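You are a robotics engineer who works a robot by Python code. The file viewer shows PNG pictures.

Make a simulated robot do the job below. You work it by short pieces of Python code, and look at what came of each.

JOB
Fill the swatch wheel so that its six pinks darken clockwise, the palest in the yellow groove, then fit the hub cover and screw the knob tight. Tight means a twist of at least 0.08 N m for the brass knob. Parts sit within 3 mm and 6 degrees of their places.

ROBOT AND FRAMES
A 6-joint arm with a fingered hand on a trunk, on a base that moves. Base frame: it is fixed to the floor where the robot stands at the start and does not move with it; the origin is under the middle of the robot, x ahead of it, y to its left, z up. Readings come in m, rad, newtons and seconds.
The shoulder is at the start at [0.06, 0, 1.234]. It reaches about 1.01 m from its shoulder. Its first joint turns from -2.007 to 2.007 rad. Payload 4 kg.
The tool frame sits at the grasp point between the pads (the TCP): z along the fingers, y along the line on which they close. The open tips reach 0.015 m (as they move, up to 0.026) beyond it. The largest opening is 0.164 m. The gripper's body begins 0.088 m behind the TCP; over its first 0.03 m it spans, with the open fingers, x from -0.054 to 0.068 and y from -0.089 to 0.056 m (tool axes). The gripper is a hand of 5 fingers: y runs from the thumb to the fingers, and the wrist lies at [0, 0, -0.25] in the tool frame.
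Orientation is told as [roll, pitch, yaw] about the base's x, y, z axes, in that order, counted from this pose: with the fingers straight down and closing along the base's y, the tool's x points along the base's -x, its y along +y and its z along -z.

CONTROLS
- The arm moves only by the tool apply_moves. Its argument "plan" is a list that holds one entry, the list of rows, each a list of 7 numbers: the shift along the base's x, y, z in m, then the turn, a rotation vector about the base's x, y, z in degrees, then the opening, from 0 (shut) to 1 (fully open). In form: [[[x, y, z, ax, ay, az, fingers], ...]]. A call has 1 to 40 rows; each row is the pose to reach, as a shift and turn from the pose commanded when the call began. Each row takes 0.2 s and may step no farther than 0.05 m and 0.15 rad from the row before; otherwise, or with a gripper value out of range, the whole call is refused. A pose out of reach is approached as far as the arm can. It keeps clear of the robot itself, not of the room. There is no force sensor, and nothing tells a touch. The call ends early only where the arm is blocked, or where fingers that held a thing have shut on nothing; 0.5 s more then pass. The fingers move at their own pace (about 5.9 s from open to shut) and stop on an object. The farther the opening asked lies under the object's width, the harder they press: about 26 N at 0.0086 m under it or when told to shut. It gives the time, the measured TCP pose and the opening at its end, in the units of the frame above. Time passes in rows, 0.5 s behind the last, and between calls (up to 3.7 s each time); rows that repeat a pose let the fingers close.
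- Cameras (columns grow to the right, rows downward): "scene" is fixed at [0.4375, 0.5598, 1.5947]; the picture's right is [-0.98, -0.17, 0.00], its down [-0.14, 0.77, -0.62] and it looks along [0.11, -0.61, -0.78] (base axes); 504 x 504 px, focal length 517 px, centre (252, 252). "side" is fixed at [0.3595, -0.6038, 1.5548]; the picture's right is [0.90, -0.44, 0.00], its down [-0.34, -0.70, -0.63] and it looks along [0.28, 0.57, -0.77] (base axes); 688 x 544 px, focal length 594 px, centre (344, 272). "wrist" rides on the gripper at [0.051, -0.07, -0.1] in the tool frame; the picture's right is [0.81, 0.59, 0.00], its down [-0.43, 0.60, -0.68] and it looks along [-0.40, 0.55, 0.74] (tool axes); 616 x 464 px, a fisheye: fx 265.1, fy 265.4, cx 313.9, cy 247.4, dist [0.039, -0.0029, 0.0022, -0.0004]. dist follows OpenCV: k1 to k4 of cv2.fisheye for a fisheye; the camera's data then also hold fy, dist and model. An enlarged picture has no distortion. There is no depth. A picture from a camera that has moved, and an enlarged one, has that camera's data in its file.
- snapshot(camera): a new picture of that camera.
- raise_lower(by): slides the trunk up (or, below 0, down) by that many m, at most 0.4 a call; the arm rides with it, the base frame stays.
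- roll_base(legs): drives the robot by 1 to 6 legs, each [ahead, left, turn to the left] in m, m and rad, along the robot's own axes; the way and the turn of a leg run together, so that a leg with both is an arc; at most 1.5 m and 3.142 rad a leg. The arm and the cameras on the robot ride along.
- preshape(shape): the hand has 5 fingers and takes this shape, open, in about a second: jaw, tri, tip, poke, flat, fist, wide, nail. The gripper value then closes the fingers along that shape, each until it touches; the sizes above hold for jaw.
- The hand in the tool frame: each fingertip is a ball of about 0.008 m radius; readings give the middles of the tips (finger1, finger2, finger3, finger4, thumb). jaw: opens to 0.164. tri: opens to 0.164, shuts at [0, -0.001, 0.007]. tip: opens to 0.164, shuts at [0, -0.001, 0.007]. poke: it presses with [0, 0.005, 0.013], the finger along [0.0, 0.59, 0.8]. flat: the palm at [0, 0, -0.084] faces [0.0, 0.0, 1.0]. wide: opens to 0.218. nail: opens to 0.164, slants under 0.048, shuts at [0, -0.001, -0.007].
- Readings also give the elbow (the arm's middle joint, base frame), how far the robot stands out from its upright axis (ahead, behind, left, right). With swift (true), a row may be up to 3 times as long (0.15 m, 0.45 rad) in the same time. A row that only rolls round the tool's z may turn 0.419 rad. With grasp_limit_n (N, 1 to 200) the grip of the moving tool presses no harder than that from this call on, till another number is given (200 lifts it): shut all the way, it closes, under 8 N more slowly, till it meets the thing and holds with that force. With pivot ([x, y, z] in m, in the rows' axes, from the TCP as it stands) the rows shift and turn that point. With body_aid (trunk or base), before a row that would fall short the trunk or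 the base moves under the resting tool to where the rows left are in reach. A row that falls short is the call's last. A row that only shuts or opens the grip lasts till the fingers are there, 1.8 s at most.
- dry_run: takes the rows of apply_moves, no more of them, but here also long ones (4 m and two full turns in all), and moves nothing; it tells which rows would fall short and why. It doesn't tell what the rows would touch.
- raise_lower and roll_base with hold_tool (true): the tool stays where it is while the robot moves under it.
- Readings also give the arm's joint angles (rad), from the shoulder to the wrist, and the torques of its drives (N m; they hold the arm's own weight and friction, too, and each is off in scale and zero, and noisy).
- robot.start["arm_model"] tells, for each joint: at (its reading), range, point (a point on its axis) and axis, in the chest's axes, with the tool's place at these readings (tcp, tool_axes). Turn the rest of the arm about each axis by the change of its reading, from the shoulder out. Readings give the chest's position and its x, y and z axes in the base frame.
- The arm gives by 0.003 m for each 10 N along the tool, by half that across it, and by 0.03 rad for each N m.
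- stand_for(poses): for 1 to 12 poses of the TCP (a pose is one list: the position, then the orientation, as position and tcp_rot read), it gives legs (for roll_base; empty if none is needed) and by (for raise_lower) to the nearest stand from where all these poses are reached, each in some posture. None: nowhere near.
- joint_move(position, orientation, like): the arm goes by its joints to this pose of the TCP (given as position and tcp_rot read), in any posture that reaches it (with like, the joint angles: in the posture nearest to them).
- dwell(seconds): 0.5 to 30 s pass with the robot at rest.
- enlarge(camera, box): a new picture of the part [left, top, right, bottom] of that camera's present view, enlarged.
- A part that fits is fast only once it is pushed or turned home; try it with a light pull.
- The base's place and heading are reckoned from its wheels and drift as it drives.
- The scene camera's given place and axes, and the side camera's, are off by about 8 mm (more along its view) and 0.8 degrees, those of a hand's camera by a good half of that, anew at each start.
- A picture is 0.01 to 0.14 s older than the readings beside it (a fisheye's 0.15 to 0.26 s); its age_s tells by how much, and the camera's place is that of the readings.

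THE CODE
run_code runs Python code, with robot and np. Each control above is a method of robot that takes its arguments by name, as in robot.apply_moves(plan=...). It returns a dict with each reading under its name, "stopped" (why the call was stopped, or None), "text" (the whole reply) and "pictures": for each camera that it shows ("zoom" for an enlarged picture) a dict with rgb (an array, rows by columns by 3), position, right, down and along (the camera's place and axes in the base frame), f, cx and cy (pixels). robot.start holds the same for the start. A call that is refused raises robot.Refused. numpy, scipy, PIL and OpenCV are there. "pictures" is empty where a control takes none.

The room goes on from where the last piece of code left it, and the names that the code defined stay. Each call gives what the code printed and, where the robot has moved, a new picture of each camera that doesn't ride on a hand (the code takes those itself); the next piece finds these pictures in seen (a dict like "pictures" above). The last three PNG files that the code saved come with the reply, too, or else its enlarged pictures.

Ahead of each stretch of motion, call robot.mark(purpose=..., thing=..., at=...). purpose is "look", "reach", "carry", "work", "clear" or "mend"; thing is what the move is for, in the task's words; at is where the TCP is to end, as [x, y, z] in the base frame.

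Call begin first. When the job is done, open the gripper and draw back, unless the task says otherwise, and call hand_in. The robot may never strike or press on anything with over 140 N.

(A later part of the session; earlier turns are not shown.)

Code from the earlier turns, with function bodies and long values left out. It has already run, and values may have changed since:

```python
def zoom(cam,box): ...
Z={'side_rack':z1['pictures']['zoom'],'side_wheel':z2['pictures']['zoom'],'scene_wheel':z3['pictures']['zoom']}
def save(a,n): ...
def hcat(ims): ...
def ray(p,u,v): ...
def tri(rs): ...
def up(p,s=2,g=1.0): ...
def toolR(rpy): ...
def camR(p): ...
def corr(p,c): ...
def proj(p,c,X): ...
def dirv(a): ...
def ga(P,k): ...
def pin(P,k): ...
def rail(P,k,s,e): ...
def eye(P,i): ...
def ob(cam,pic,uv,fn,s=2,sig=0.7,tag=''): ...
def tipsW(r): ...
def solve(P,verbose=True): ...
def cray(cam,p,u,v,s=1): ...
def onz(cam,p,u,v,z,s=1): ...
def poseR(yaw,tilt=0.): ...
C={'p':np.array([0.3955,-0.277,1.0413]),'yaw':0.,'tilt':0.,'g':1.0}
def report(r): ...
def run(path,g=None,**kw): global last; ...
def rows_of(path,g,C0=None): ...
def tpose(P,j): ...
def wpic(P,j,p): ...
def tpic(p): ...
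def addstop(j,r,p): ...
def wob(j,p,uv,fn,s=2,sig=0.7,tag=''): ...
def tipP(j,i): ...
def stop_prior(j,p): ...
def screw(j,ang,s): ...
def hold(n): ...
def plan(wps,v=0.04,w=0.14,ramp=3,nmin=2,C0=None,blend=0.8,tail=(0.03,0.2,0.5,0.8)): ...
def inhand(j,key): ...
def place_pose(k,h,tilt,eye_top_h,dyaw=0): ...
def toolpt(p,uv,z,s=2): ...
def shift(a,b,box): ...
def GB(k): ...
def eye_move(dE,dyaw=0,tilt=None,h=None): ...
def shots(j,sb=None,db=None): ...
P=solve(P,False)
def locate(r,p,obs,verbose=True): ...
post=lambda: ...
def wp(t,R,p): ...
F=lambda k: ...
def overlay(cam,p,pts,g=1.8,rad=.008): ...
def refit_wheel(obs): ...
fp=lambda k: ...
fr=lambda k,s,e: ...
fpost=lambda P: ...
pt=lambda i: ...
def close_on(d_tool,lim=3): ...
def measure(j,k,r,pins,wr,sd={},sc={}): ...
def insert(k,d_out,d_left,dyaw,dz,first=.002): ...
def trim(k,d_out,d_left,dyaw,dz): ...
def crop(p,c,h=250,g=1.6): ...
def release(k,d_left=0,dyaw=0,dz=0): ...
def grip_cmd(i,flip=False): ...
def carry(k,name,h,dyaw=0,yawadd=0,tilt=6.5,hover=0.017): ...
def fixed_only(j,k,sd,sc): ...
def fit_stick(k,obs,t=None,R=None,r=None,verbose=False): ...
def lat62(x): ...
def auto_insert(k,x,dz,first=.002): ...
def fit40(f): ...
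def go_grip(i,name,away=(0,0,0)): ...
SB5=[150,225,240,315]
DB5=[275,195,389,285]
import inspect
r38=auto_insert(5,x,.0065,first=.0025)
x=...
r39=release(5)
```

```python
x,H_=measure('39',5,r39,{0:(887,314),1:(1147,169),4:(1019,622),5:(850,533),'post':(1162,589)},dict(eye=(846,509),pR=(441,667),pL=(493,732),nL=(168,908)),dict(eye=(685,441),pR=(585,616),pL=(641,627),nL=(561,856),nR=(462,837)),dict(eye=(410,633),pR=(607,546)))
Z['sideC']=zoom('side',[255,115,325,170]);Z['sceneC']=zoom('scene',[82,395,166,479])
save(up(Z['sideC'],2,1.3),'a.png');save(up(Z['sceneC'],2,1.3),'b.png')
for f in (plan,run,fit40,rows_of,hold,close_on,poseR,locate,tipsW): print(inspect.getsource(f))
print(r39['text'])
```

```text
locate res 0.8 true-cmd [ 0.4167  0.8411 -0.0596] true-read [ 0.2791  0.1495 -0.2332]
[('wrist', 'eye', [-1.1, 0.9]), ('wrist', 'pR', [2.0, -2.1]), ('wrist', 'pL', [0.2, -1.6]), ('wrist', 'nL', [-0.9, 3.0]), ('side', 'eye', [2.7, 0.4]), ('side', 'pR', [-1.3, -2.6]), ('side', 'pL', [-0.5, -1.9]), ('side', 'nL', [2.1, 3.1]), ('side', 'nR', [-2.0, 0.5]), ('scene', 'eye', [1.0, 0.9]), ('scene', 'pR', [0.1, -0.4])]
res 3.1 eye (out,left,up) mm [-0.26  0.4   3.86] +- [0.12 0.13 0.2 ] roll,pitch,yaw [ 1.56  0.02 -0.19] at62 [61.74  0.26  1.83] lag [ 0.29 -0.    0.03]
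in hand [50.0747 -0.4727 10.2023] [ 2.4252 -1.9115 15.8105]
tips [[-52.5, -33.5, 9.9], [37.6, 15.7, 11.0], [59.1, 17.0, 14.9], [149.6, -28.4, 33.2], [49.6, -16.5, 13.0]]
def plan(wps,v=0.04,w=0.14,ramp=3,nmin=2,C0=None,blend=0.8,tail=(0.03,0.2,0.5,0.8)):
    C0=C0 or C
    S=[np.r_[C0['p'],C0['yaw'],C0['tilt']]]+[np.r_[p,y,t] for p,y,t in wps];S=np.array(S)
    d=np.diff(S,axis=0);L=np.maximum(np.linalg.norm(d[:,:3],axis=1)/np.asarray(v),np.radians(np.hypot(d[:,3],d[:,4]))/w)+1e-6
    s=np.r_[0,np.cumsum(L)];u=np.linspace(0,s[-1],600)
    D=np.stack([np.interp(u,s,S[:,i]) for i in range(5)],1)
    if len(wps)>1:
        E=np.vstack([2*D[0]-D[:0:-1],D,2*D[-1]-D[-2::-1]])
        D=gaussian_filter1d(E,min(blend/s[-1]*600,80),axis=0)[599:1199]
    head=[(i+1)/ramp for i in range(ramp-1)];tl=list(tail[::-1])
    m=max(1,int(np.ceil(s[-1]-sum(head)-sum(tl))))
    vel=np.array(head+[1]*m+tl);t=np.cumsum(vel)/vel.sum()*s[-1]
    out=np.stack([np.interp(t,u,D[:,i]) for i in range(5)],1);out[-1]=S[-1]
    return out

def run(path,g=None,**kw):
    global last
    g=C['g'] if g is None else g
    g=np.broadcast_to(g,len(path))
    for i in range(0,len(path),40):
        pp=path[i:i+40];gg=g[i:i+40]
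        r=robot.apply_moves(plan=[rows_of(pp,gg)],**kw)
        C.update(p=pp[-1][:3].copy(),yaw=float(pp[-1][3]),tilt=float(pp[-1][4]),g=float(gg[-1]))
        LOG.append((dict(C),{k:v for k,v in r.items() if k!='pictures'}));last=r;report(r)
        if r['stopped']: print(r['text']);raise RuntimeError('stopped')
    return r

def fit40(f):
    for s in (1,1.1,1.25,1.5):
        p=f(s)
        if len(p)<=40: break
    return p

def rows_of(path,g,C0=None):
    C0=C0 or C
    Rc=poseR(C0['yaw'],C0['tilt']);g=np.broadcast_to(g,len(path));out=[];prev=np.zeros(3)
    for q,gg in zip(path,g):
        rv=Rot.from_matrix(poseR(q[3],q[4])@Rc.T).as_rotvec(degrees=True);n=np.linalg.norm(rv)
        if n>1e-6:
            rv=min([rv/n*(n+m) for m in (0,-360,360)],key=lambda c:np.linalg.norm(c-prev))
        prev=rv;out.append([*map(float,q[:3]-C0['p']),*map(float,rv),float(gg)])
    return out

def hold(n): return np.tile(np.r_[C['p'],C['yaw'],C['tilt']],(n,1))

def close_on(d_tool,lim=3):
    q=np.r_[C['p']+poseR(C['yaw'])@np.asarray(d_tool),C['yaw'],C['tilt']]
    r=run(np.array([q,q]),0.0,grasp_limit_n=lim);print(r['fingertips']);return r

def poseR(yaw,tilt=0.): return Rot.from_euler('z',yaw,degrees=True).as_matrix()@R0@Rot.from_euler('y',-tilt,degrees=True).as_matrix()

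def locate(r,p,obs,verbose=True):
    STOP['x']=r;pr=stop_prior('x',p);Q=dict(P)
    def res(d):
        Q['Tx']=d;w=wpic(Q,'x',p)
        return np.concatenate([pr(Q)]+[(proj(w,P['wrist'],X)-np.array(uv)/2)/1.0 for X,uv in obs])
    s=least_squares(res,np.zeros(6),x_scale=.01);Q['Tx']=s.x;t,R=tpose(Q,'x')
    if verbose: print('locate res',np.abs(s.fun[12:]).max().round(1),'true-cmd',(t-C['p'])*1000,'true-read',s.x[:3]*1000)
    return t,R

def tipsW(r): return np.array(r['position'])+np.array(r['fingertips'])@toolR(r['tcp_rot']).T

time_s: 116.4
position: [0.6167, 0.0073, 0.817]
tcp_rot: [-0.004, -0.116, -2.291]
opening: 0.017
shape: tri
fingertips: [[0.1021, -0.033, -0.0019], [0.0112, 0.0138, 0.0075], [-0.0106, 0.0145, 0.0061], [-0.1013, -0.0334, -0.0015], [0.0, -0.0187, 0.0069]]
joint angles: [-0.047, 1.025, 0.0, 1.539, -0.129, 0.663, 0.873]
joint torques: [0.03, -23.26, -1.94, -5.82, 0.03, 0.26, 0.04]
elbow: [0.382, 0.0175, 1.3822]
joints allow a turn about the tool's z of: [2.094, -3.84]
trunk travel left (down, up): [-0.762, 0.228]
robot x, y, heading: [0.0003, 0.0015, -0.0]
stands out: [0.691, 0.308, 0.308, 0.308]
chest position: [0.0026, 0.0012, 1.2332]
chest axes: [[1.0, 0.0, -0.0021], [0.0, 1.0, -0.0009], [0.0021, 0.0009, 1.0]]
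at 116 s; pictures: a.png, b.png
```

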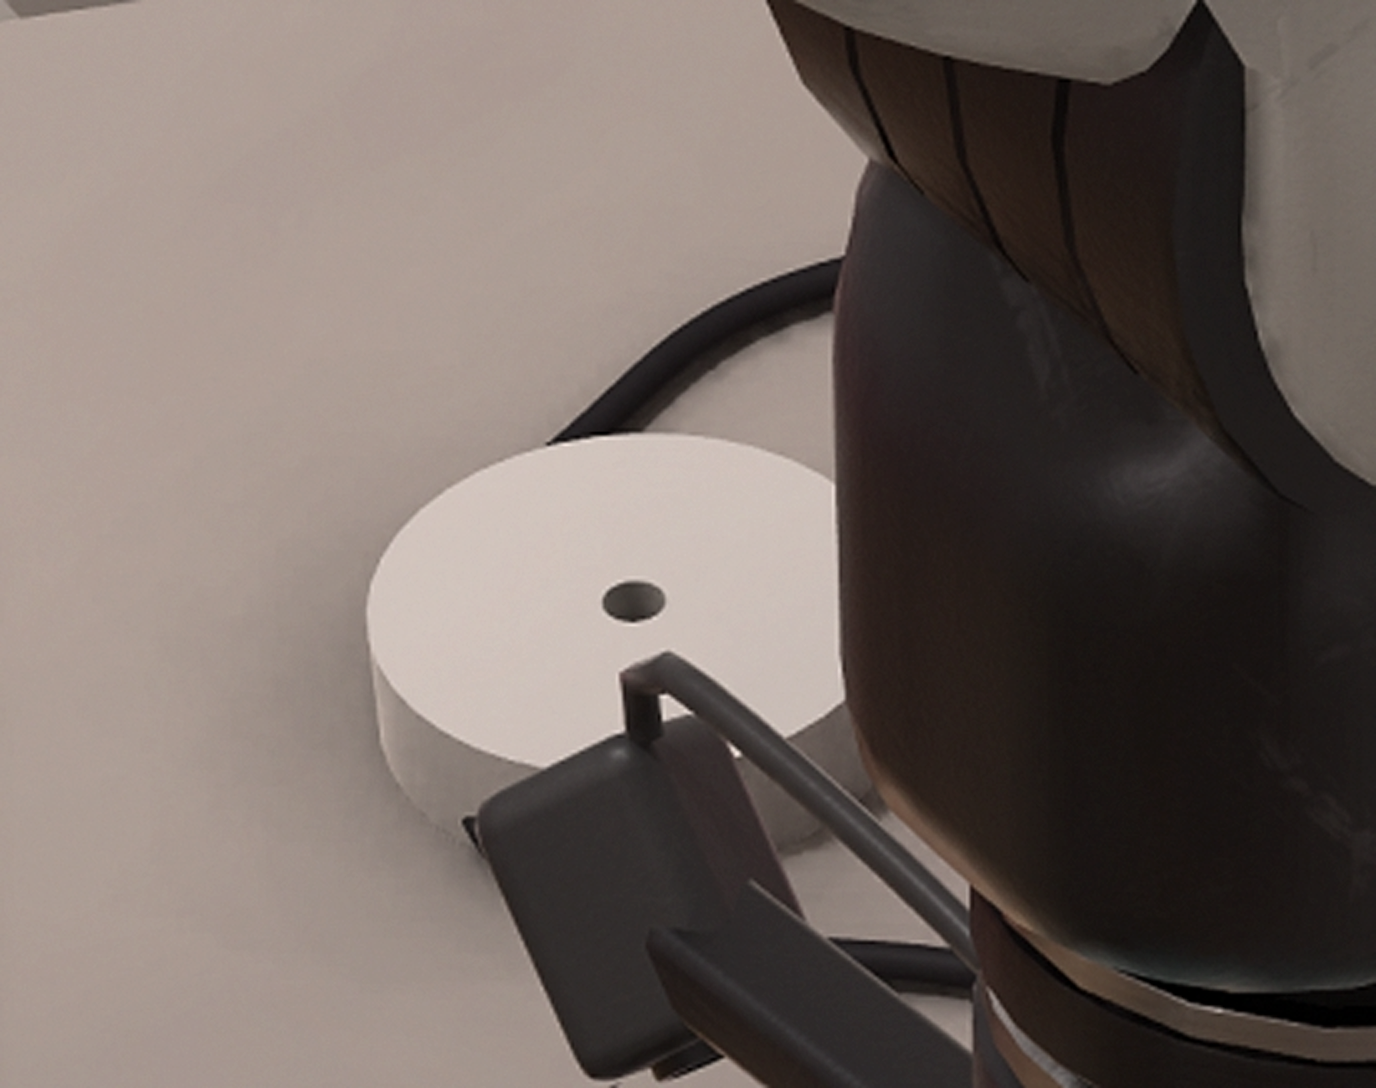

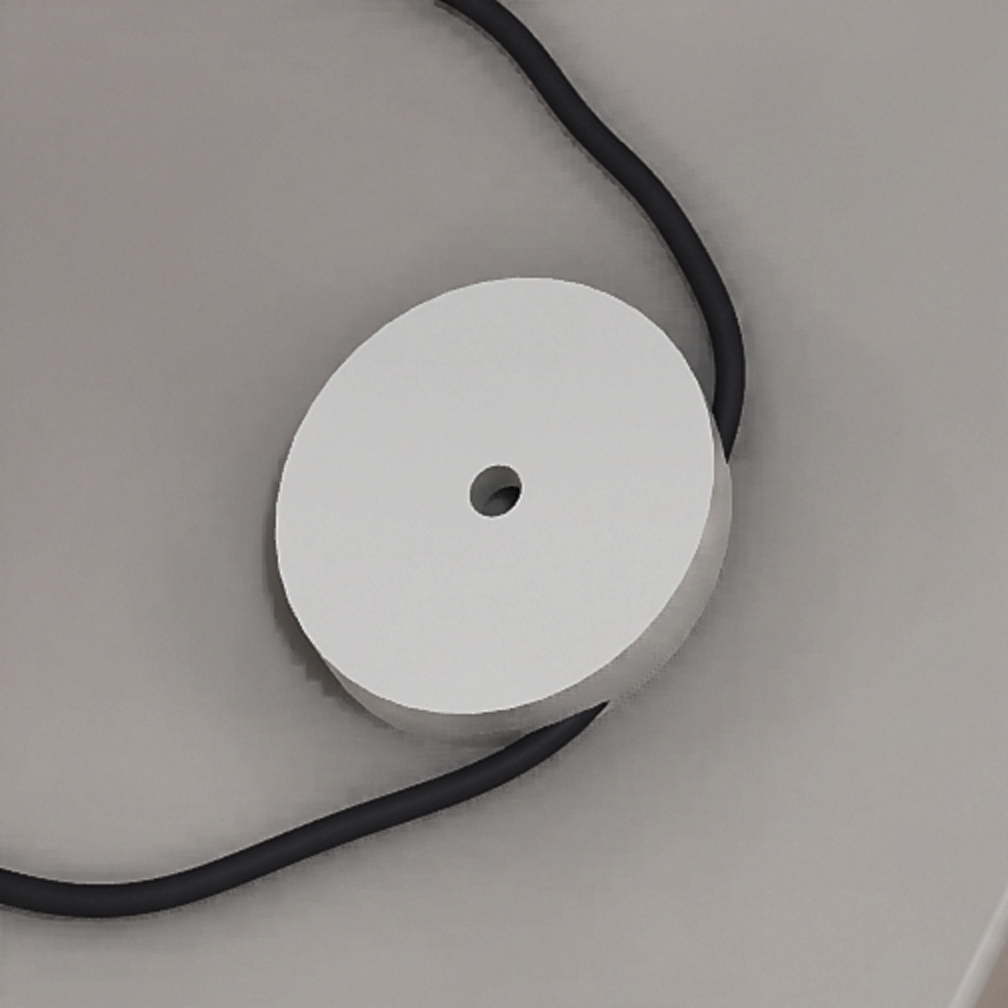

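```python
print({k:v for k,v in P.items() if not k.startswith('T')})
cv=tri([cray('scene',Z['sceneC'],495.5,491,2),cray('side',Z['sideC'],634,601,2)]);print(cv,P['cover'])
cab=[(470,5),(560,90),(640,180),(700,270),(728,350),(728,420),(590,715),(520,755),(440,795),(340,832),(220,880)]
for uv in cab:
    X=onz('scene',Z['sceneC'],*uv,0.762,2)-np.array(P['cover']);print(round(np.hypot(*X[:2])*1000,1),round(np.degrees(np.arctan2(X[1],X[0]))))
```

```text
{'scene': array([ 0.0005,  0.009 ,  0.0096, -0.0072,  0.0004, -0.002 ]), 'side': array([-0.0003, -0.0002, -0.0009,  0.0014, -0.0011,  0.0045]), 'wrist': array([ 0.0023,  0.0029,  0.0053, -0.0035, -0.0034,  0.0056]), 'wc': array([0.6598, 0.057 , 0.7969]), 'wa': array([2.9182]), 'wd': array([0.0169, 0.008 , 0.0303, 0.046 , 0.0798, 0.0086, 0.0033]), 'e0': array([ 0.6205, -0.2343,  0.7803]), 'ra': array([2.9055, 0.0299]), 'knob': array([ 0.8564, -0.2547,  0.7776]), 'cover': array([0.6795, 0.3274, 0.7749]), 'scr': array([ 0.0316, -0.011 ,  0.0097,  0.0081]), 'h3': array([ 0.0479, -0.0026,  0.0027]), 'h6': array([ 0.0479, -0.0016,  0.0052])}
(array([0.6795, 0.3274, 0.7748]), [0.0, 0.0]) [0.6795 0.3274 0.7749]
72.9 -67
58.9 -77
47.2 -92
39.2 -110
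33.9 -127
29.5 -142
27.7 129
29.7 110
34.5 93
42.0 77
54.0 66
at 116 s; pictures: none, as the robot has not moved
```

```python
cov=np.array(P['cover']);YC=-56.
gp=cov+np.array([0,-0.001,0.0030])
robot.mark(purpose='reach',thing='hub cover',at=[float(v) for v in gp])
p0=C['p'].copy()
path=plan([(p0+[0,0,0.055],C['yaw'],5),(np.r_[0.672,0.27,0.868],YC-6,0),(gp+[0,0,0.04],YC,0)],v=0.04,w=0.14)
print(len(path));print(np.round(path,3))
d=robot.dry_run(plan=[rows_of(path,0.5)]);print(d['text'])
```

```text
16
[[   0.617    0.008    0.828 -130.876    6.17 ]
 [   0.618    0.011    0.849 -129.908    5.54 ]
 [   0.621    0.026    0.867 -125.922    4.759]
 [   0.626    0.052    0.871 -119.221    4.151]
 [   0.632    0.081    0.871 -111.696    3.595]
 [   0.638    0.11     0.87  -104.094    3.045]
 [   0.644    0.139    0.87   -96.49     2.495]
 [   0.65     0.168    0.869  -88.885    1.945]
 [   0.657    0.197    0.869  -81.283    1.395]
 [   0.663    0.225    0.868  -73.729    0.851]
 [   0.668    0.254    0.865  -66.689    0.368]
 [   0.673    0.283    0.853  -61.31     0.085]
 [   0.677    0.306    0.836  -58.309    0.014]
 [   0.679    0.32     0.824  -56.712    0.002]
 [   0.679    0.326    0.819  -56.093    0.   ]
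 [   0.68     0.326    0.818  -56.       0.   ]]
every row is in reach
fingertips at the last pose, as now bent (base frame): [[0.596, 0.393, 0.819], [0.686, 0.344, 0.81], [0.697, 0.326, 0.81], [0.709, 0.225, 0.819], [0.665, 0.317, 0.81]]
at 116 s; pictures: scene, side
```

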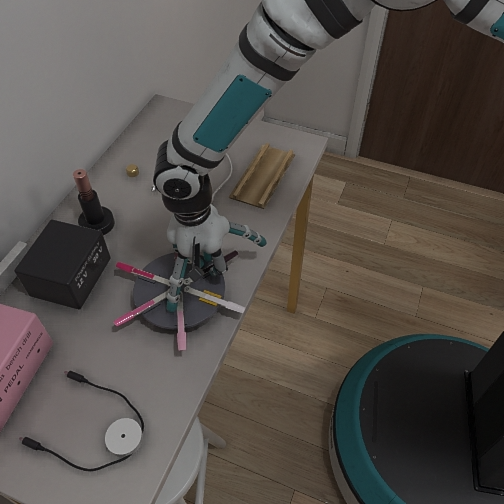

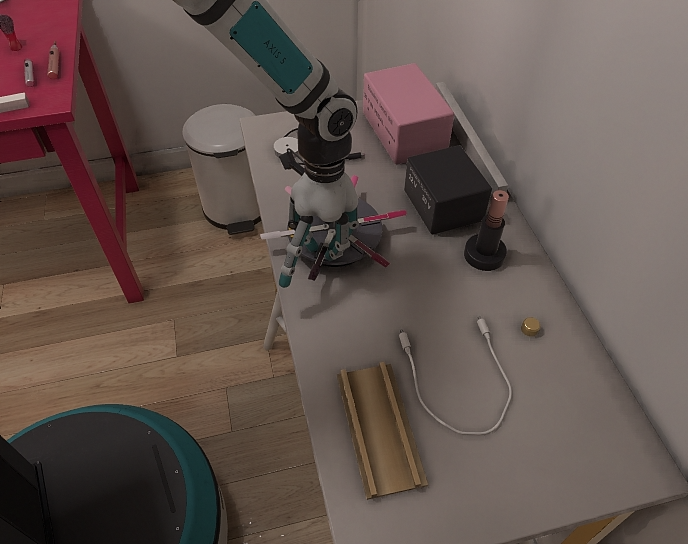

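```python
g=np.r_[0.105,np.full(len(path)-1,0.55)]
r40=run(path,g)
r41=robot.preshape(shape='jaw');C['g']=1.0;report(r41);print(r41['fingertips'])
CB=[82,385,166,469];CD=[245,105,335,176]
shots('41',CB,CD)
```

```text
t 120.1 stopped None pos [0.6807, 0.3265, 0.817] err mm [ 1.1839  0.092  -0.8882] rot err [-0.25  0.17 -0.21] open 0.0894
   q [-0.485, 1.333, 0.0, 0.874, 0.0, 0.934, -0.105] tau [0.15, -26.65, -1.82, -8.24, 0.14, 0.17, 0.09]
t 121.1 stopped None pos [0.6806, 0.3264, 0.8169] err mm [ 1.0839 -0.008  -0.9882] rot err [-0.25  0.17 -0.32] open 0.1606
   q [-0.485, 1.333, 0.0, 0.876, 0.0, 0.934, -0.105] tau [-0.13, -27.25, -1.9, -8.07, 0.11, 0.08, 0.04]
[[0.0868, -0.0275, 0.006], [0.0517, 0.0721, 0.0064], [-0.0526, 0.0712, 0.0071], [-0.087, -0.028, 0.0057], [0.0005, -0.0892, 0.0087]]
at 121 s; pictures: scene, side, a.png, b.png, c.png
```

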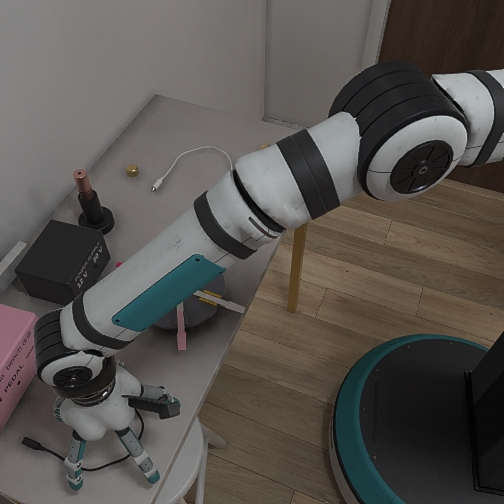

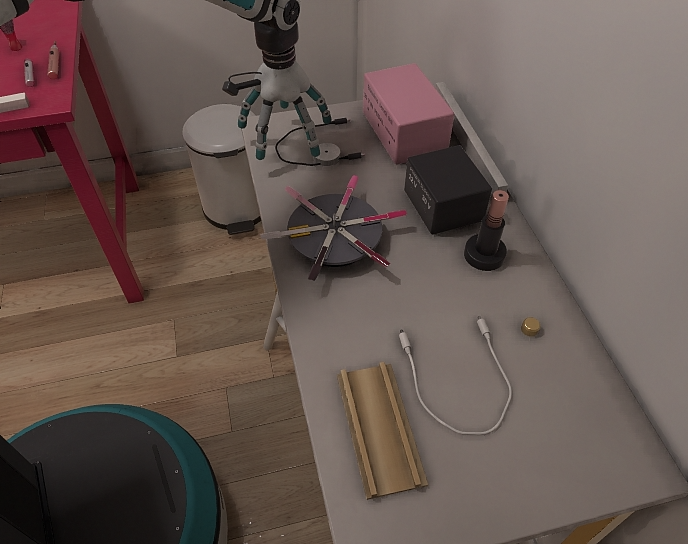

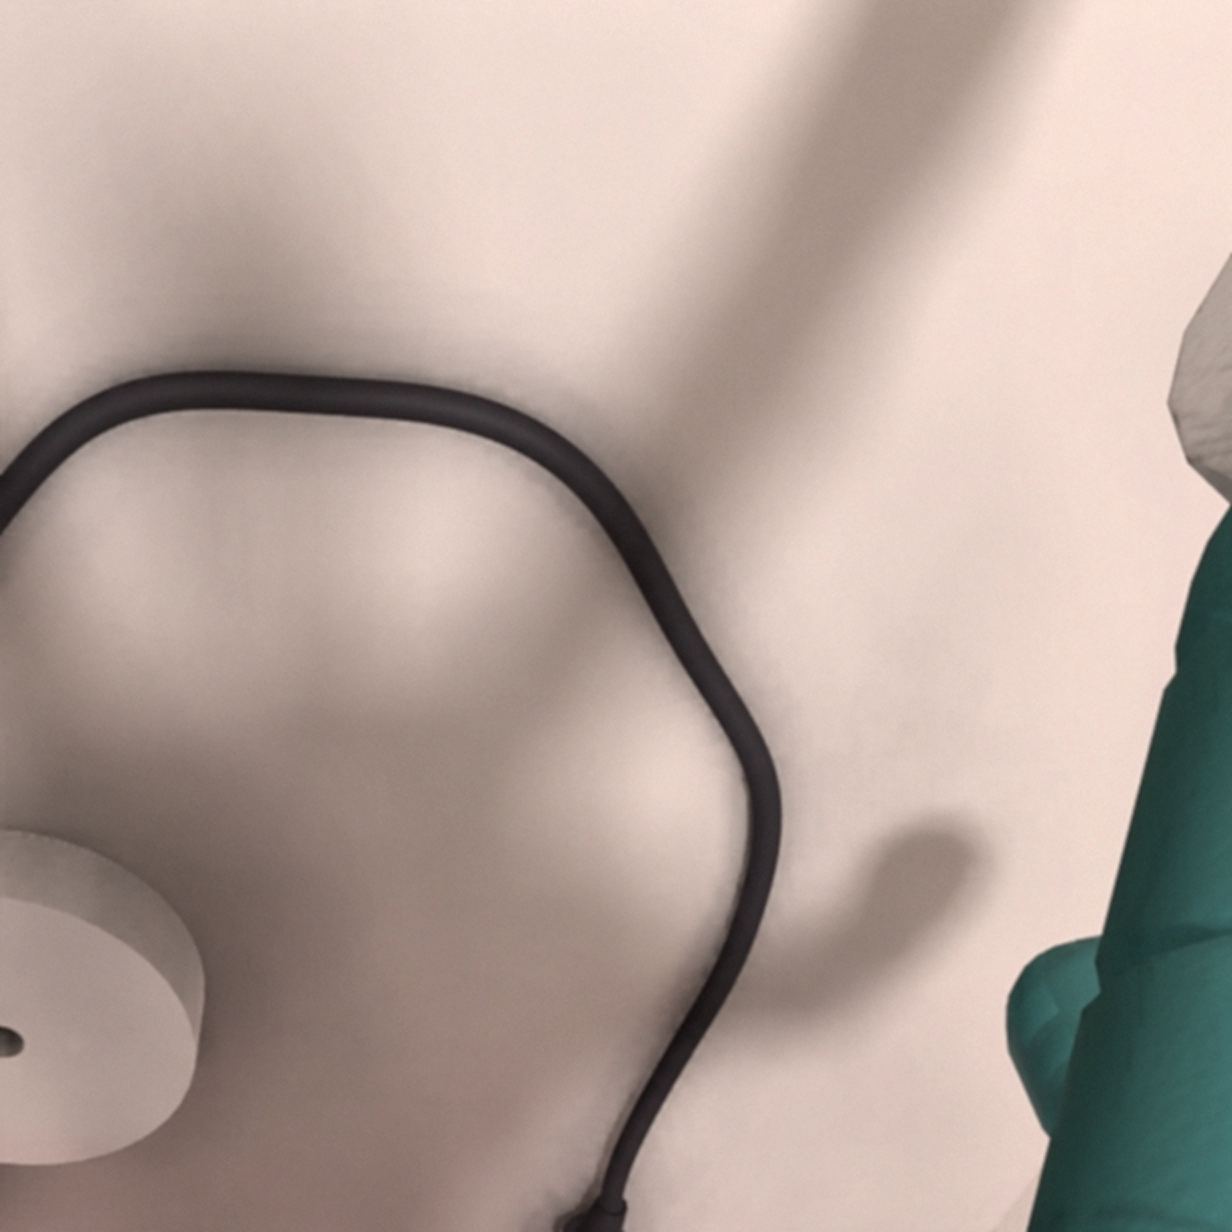

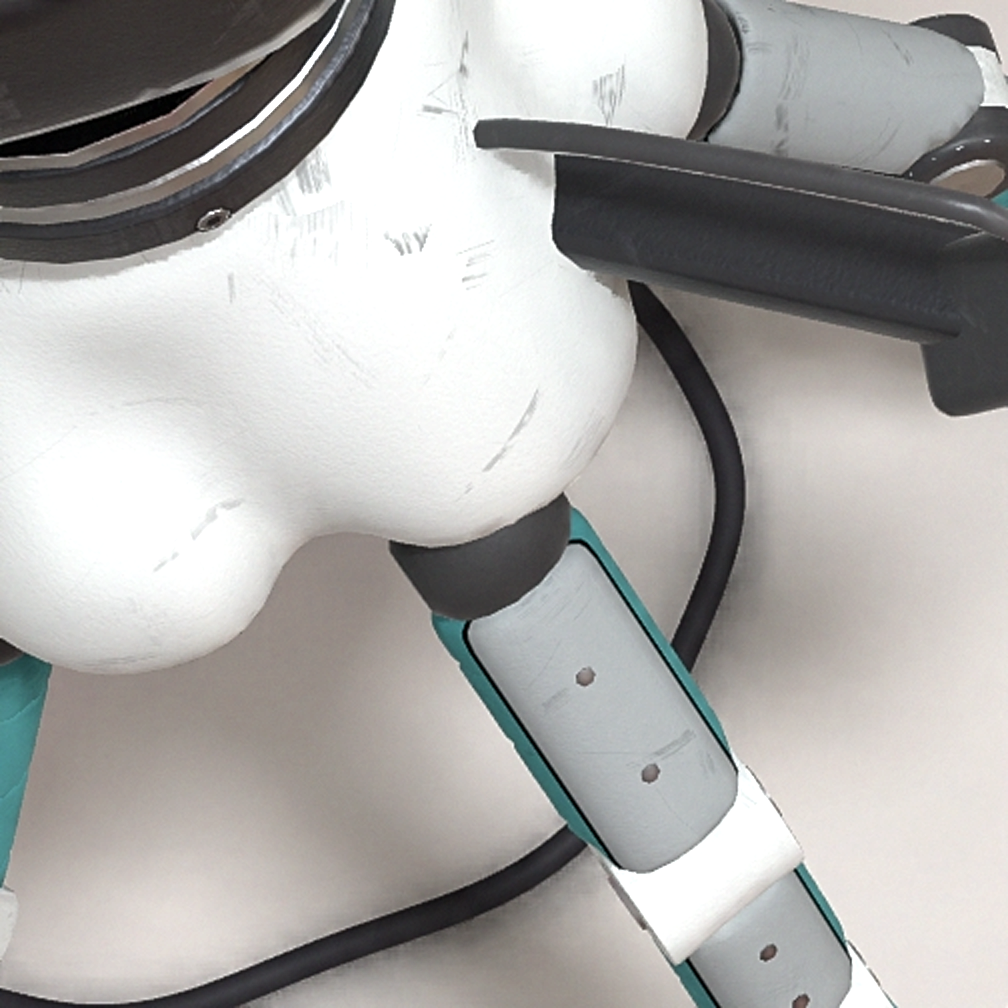

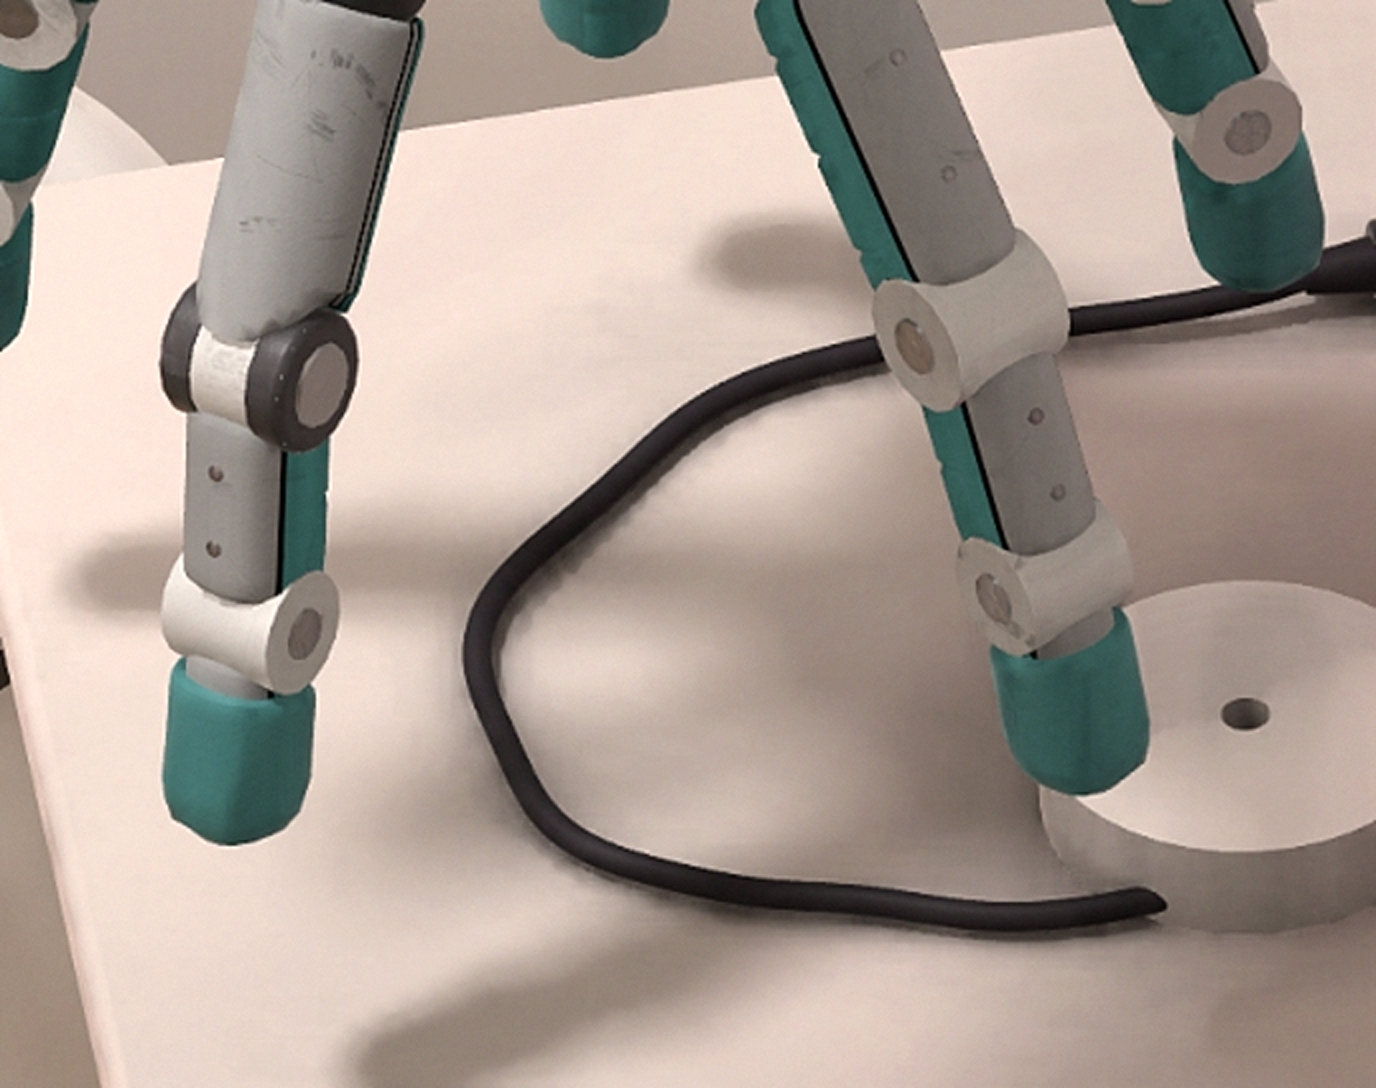

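```python
Z['w41b']=zoom('wrist',[190,190,320,310]);save(up(Z['w41b'],2,1.6),'a.png')
Z['side41b']=zoom('side',[290,120,380,191]);save(up(Z['side41b'],2,1.5),'b.png')
Z['side41c']=zoom('side',[255,165,415,291]);save(up(Z['side41c'],2,1.6),'c.png')
print(onz('side',Z['side41'],1246,714,0.7749,2));print(r41['text'])
```

```text
[0.7437 0.2735 0.7749]
time_s: 121.1
position: [0.6806, 0.3264, 0.8169]
tcp_rot: [-0.005, -0.002, -0.983]
opening: 0.1606
shape: jaw
fingertips: [[0.0868, -0.0275, 0.006], [0.0517, 0.0721, 0.0064], [-0.0526, 0.0712, 0.0071], [-0.087, -0.028, 0.0057], [0.0005, -0.0892, 0.0087]]
joint angles: [-0.485, 1.333, 0.0, 0.876, 0.0, 0.934, -0.105]
joint torques: [-0.13, -27.25, -1.9, -8.07, 0.11, 0.08, 0.04]
elbow: [0.3713, 0.1602, 1.2786]
trunk travel left (down, up): [-0.762, 0.228]
robot x, y, heading: [0.0003, 0.0015, -0.0]
stands out: [0.779, 0.308, 0.423, 0.308]
chest position: [0.0025, 0.0028, 1.2346]
chest axes: [[1.0, 0.0, -0.0022], [0.0, 1.0, -0.0022], [0.0022, 0.0022, 1.0]]
at 121 s; pictures: a.png, b.png, c.png
```

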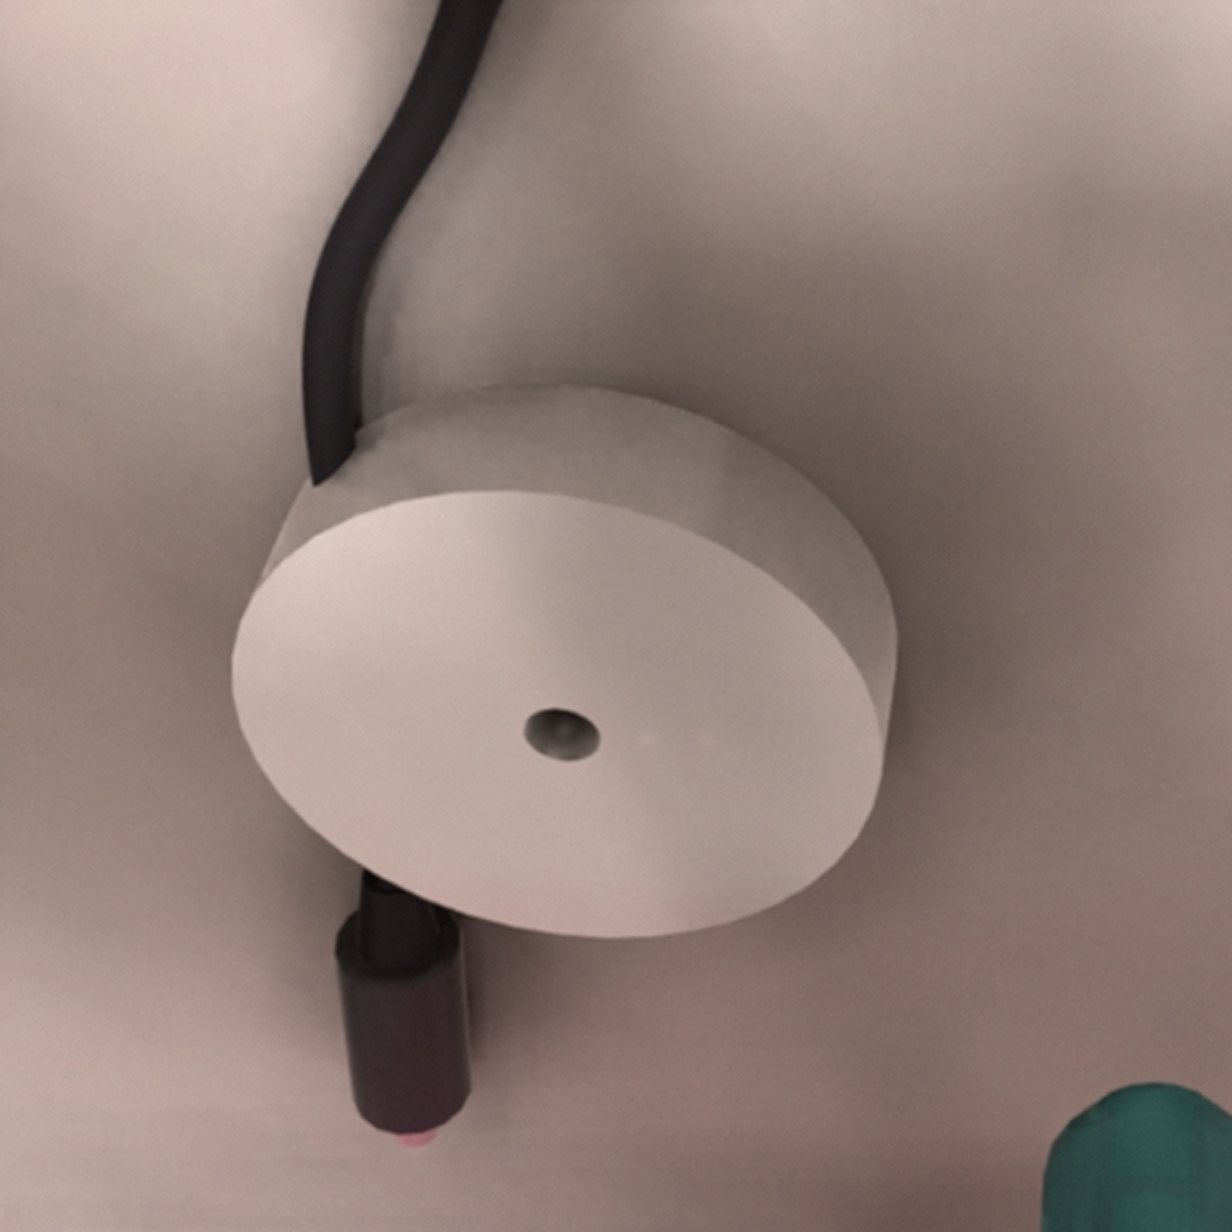

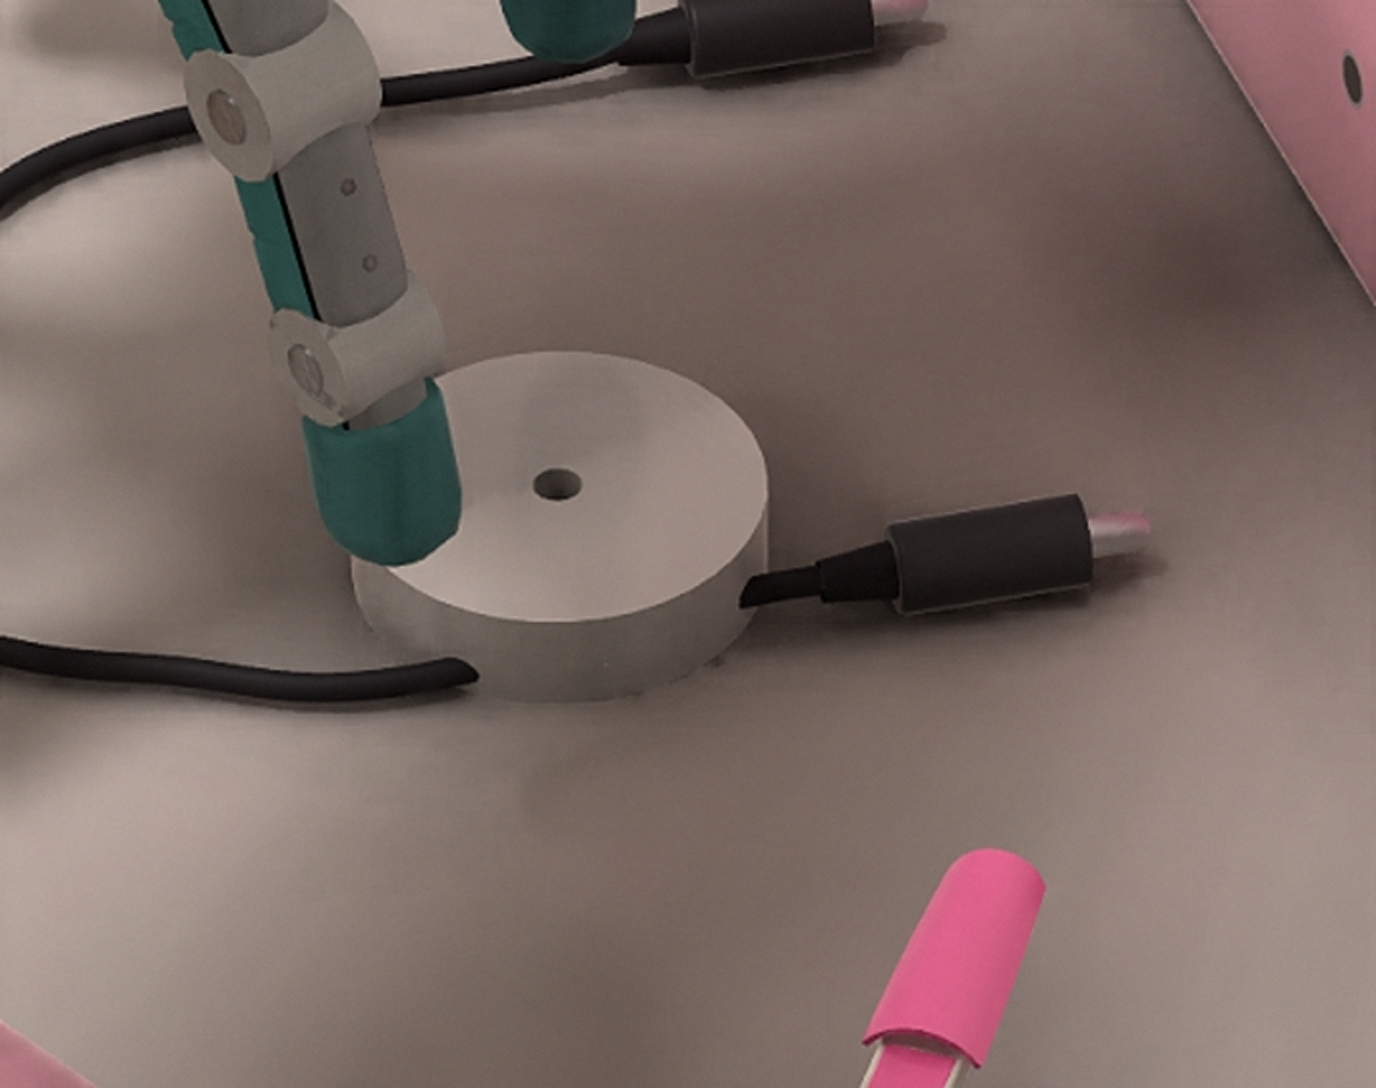

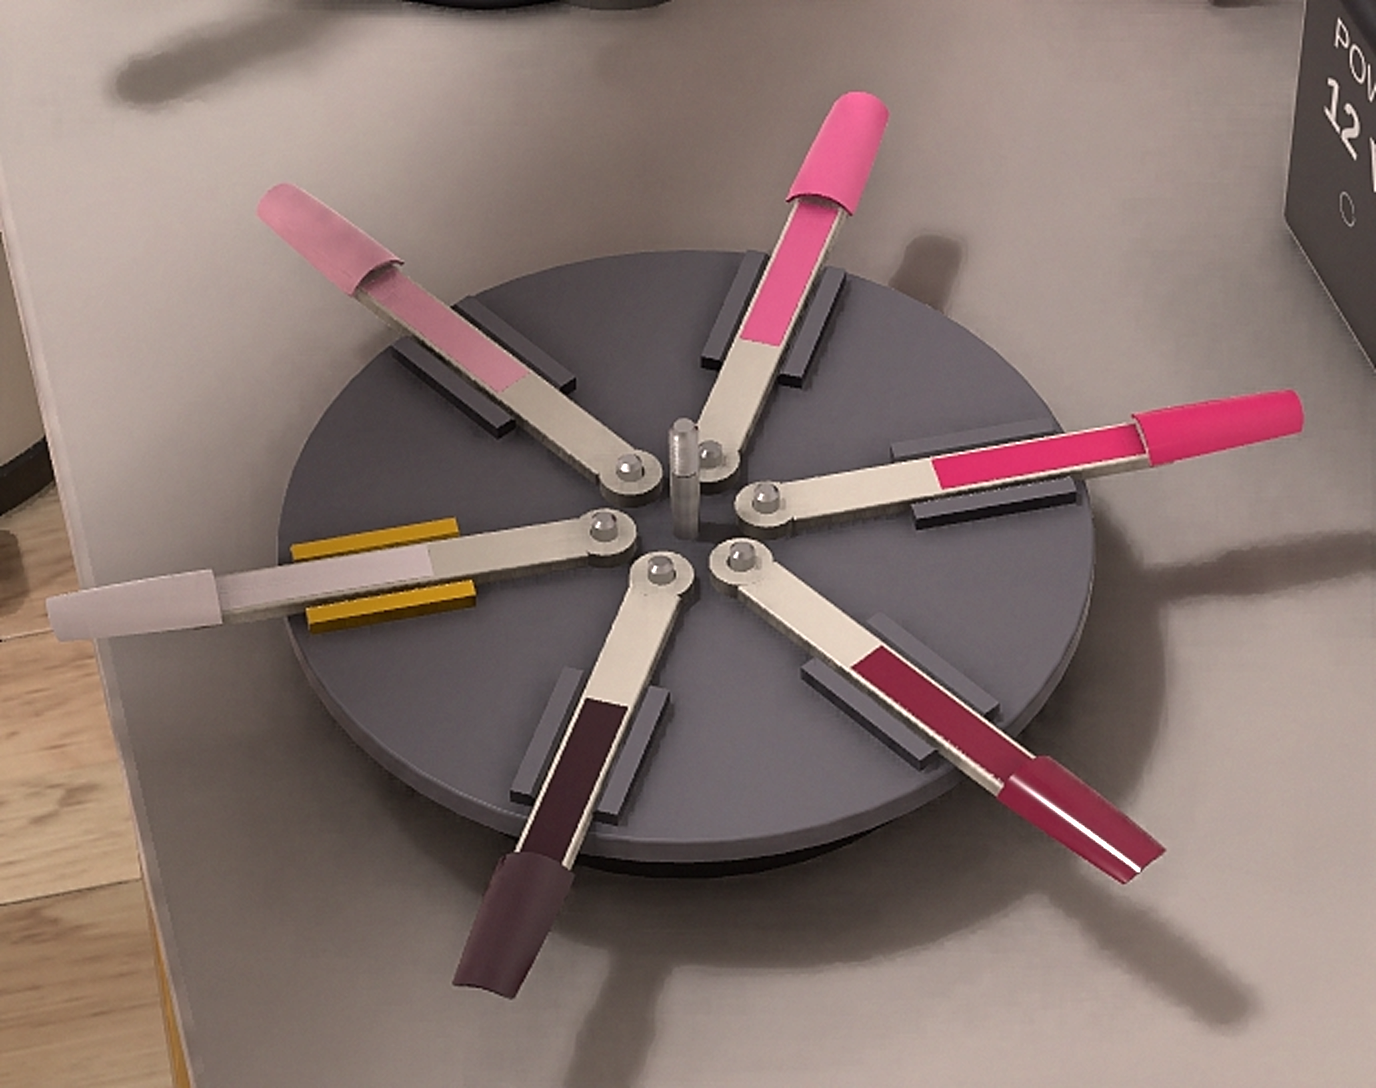

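```python
t41=np.array(r41['position']);R41=toolR(r41['tcp_rot'])
print(tri([cray('side',Z['side41b'],557.5,484,2),cray('wrist',wp(t41,R41,Z['w41b']),562,734,2)]),onz('side',Z['side41b'],557.5,484,0.7749,2),onz('wrist',wp(t41,R41,Z['w41b']),562,734,0.7749,2))
P['cover']=onz('side',Z['side41b'],557.5,484,0.7749,2)
poses=[[*map(float,P['cover']+[0,0,.003]),0,0,np.radians(-56)],[*map(float,post()+[0,0,.03]),0,0,np.radians(-56)],[*map(float,P['knob']),0,0,np.radians(40)]]
s=robot.stand_for(poses=poses);print(s['text'])
Z['sc_floor']=zoom('scene',[150,220,434,504]);save(up(Z['sc_floor'],2,1.6),'a.png')
Z['sd_k']=zoom('side',[440,170,688,366+60]);save(up(Z['sd_k'],2,1.6),'b.png')
Z['sd_floor']=zoom('side',[0,230,400,544]);save(up(Z['sd_floor'],2,1.6),'c.png')
print(robot.start['arm_model'])
```

```text
(array([0.7428, 0.2721, 0.776 ]), [0.0004, 0.0004]) [0.7437 0.2737 0.7749] [0.7433 0.2716 0.7749]
legs: [[0.225, -0.075, 0.0]]
by: -0.1
{'at': [0.68888, 0.27559, 0.0, 2.12529, 0.0, 0.74054, -2.25968], 'range': [[-1.95477, 1.95477], [-0.31416, 2.70526], [0.0, 0.0], [0.03491, 2.56563], [-2.86234, 2.86234], [-1.41372, 1.41372], [-3.00197, 3.00197]], 'point': [[0.0591, 0.0001, -0.0996], [0.059, 0.0002, 0.0004], [0.0811, -0.0181, 0.1022], [0.1618, -0.0847, 0.3293], [0.2514, -0.1584, 0.2602], [0.3947, -0.2764, 0.0574], [0.3948, -0.2764, -0.0126]], 'axis': [[0.0008, -0.0001, -1.0], [0.6357, 0.7719, 0.0004], [0.0, 0.0, 0.0], [0.6357, 0.7719, 0.0004], [0.5214, -0.429, -0.7376], [0.6357, 0.7719, 0.0004], [0.0008, -0.0001, -1.0]], 'slides': [False, False, False, False, False, False, False], 'tcp': [0.3949, -0.2764, -0.1926], 'tool_axes': [[-1.0, 0.0, -0.0008], [0.0, 1.0, -0.0001], [0.0008, -0.0001, -1.0]]}
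at 121 s; pictures: scene, side, a.png, b.png, c.png
```

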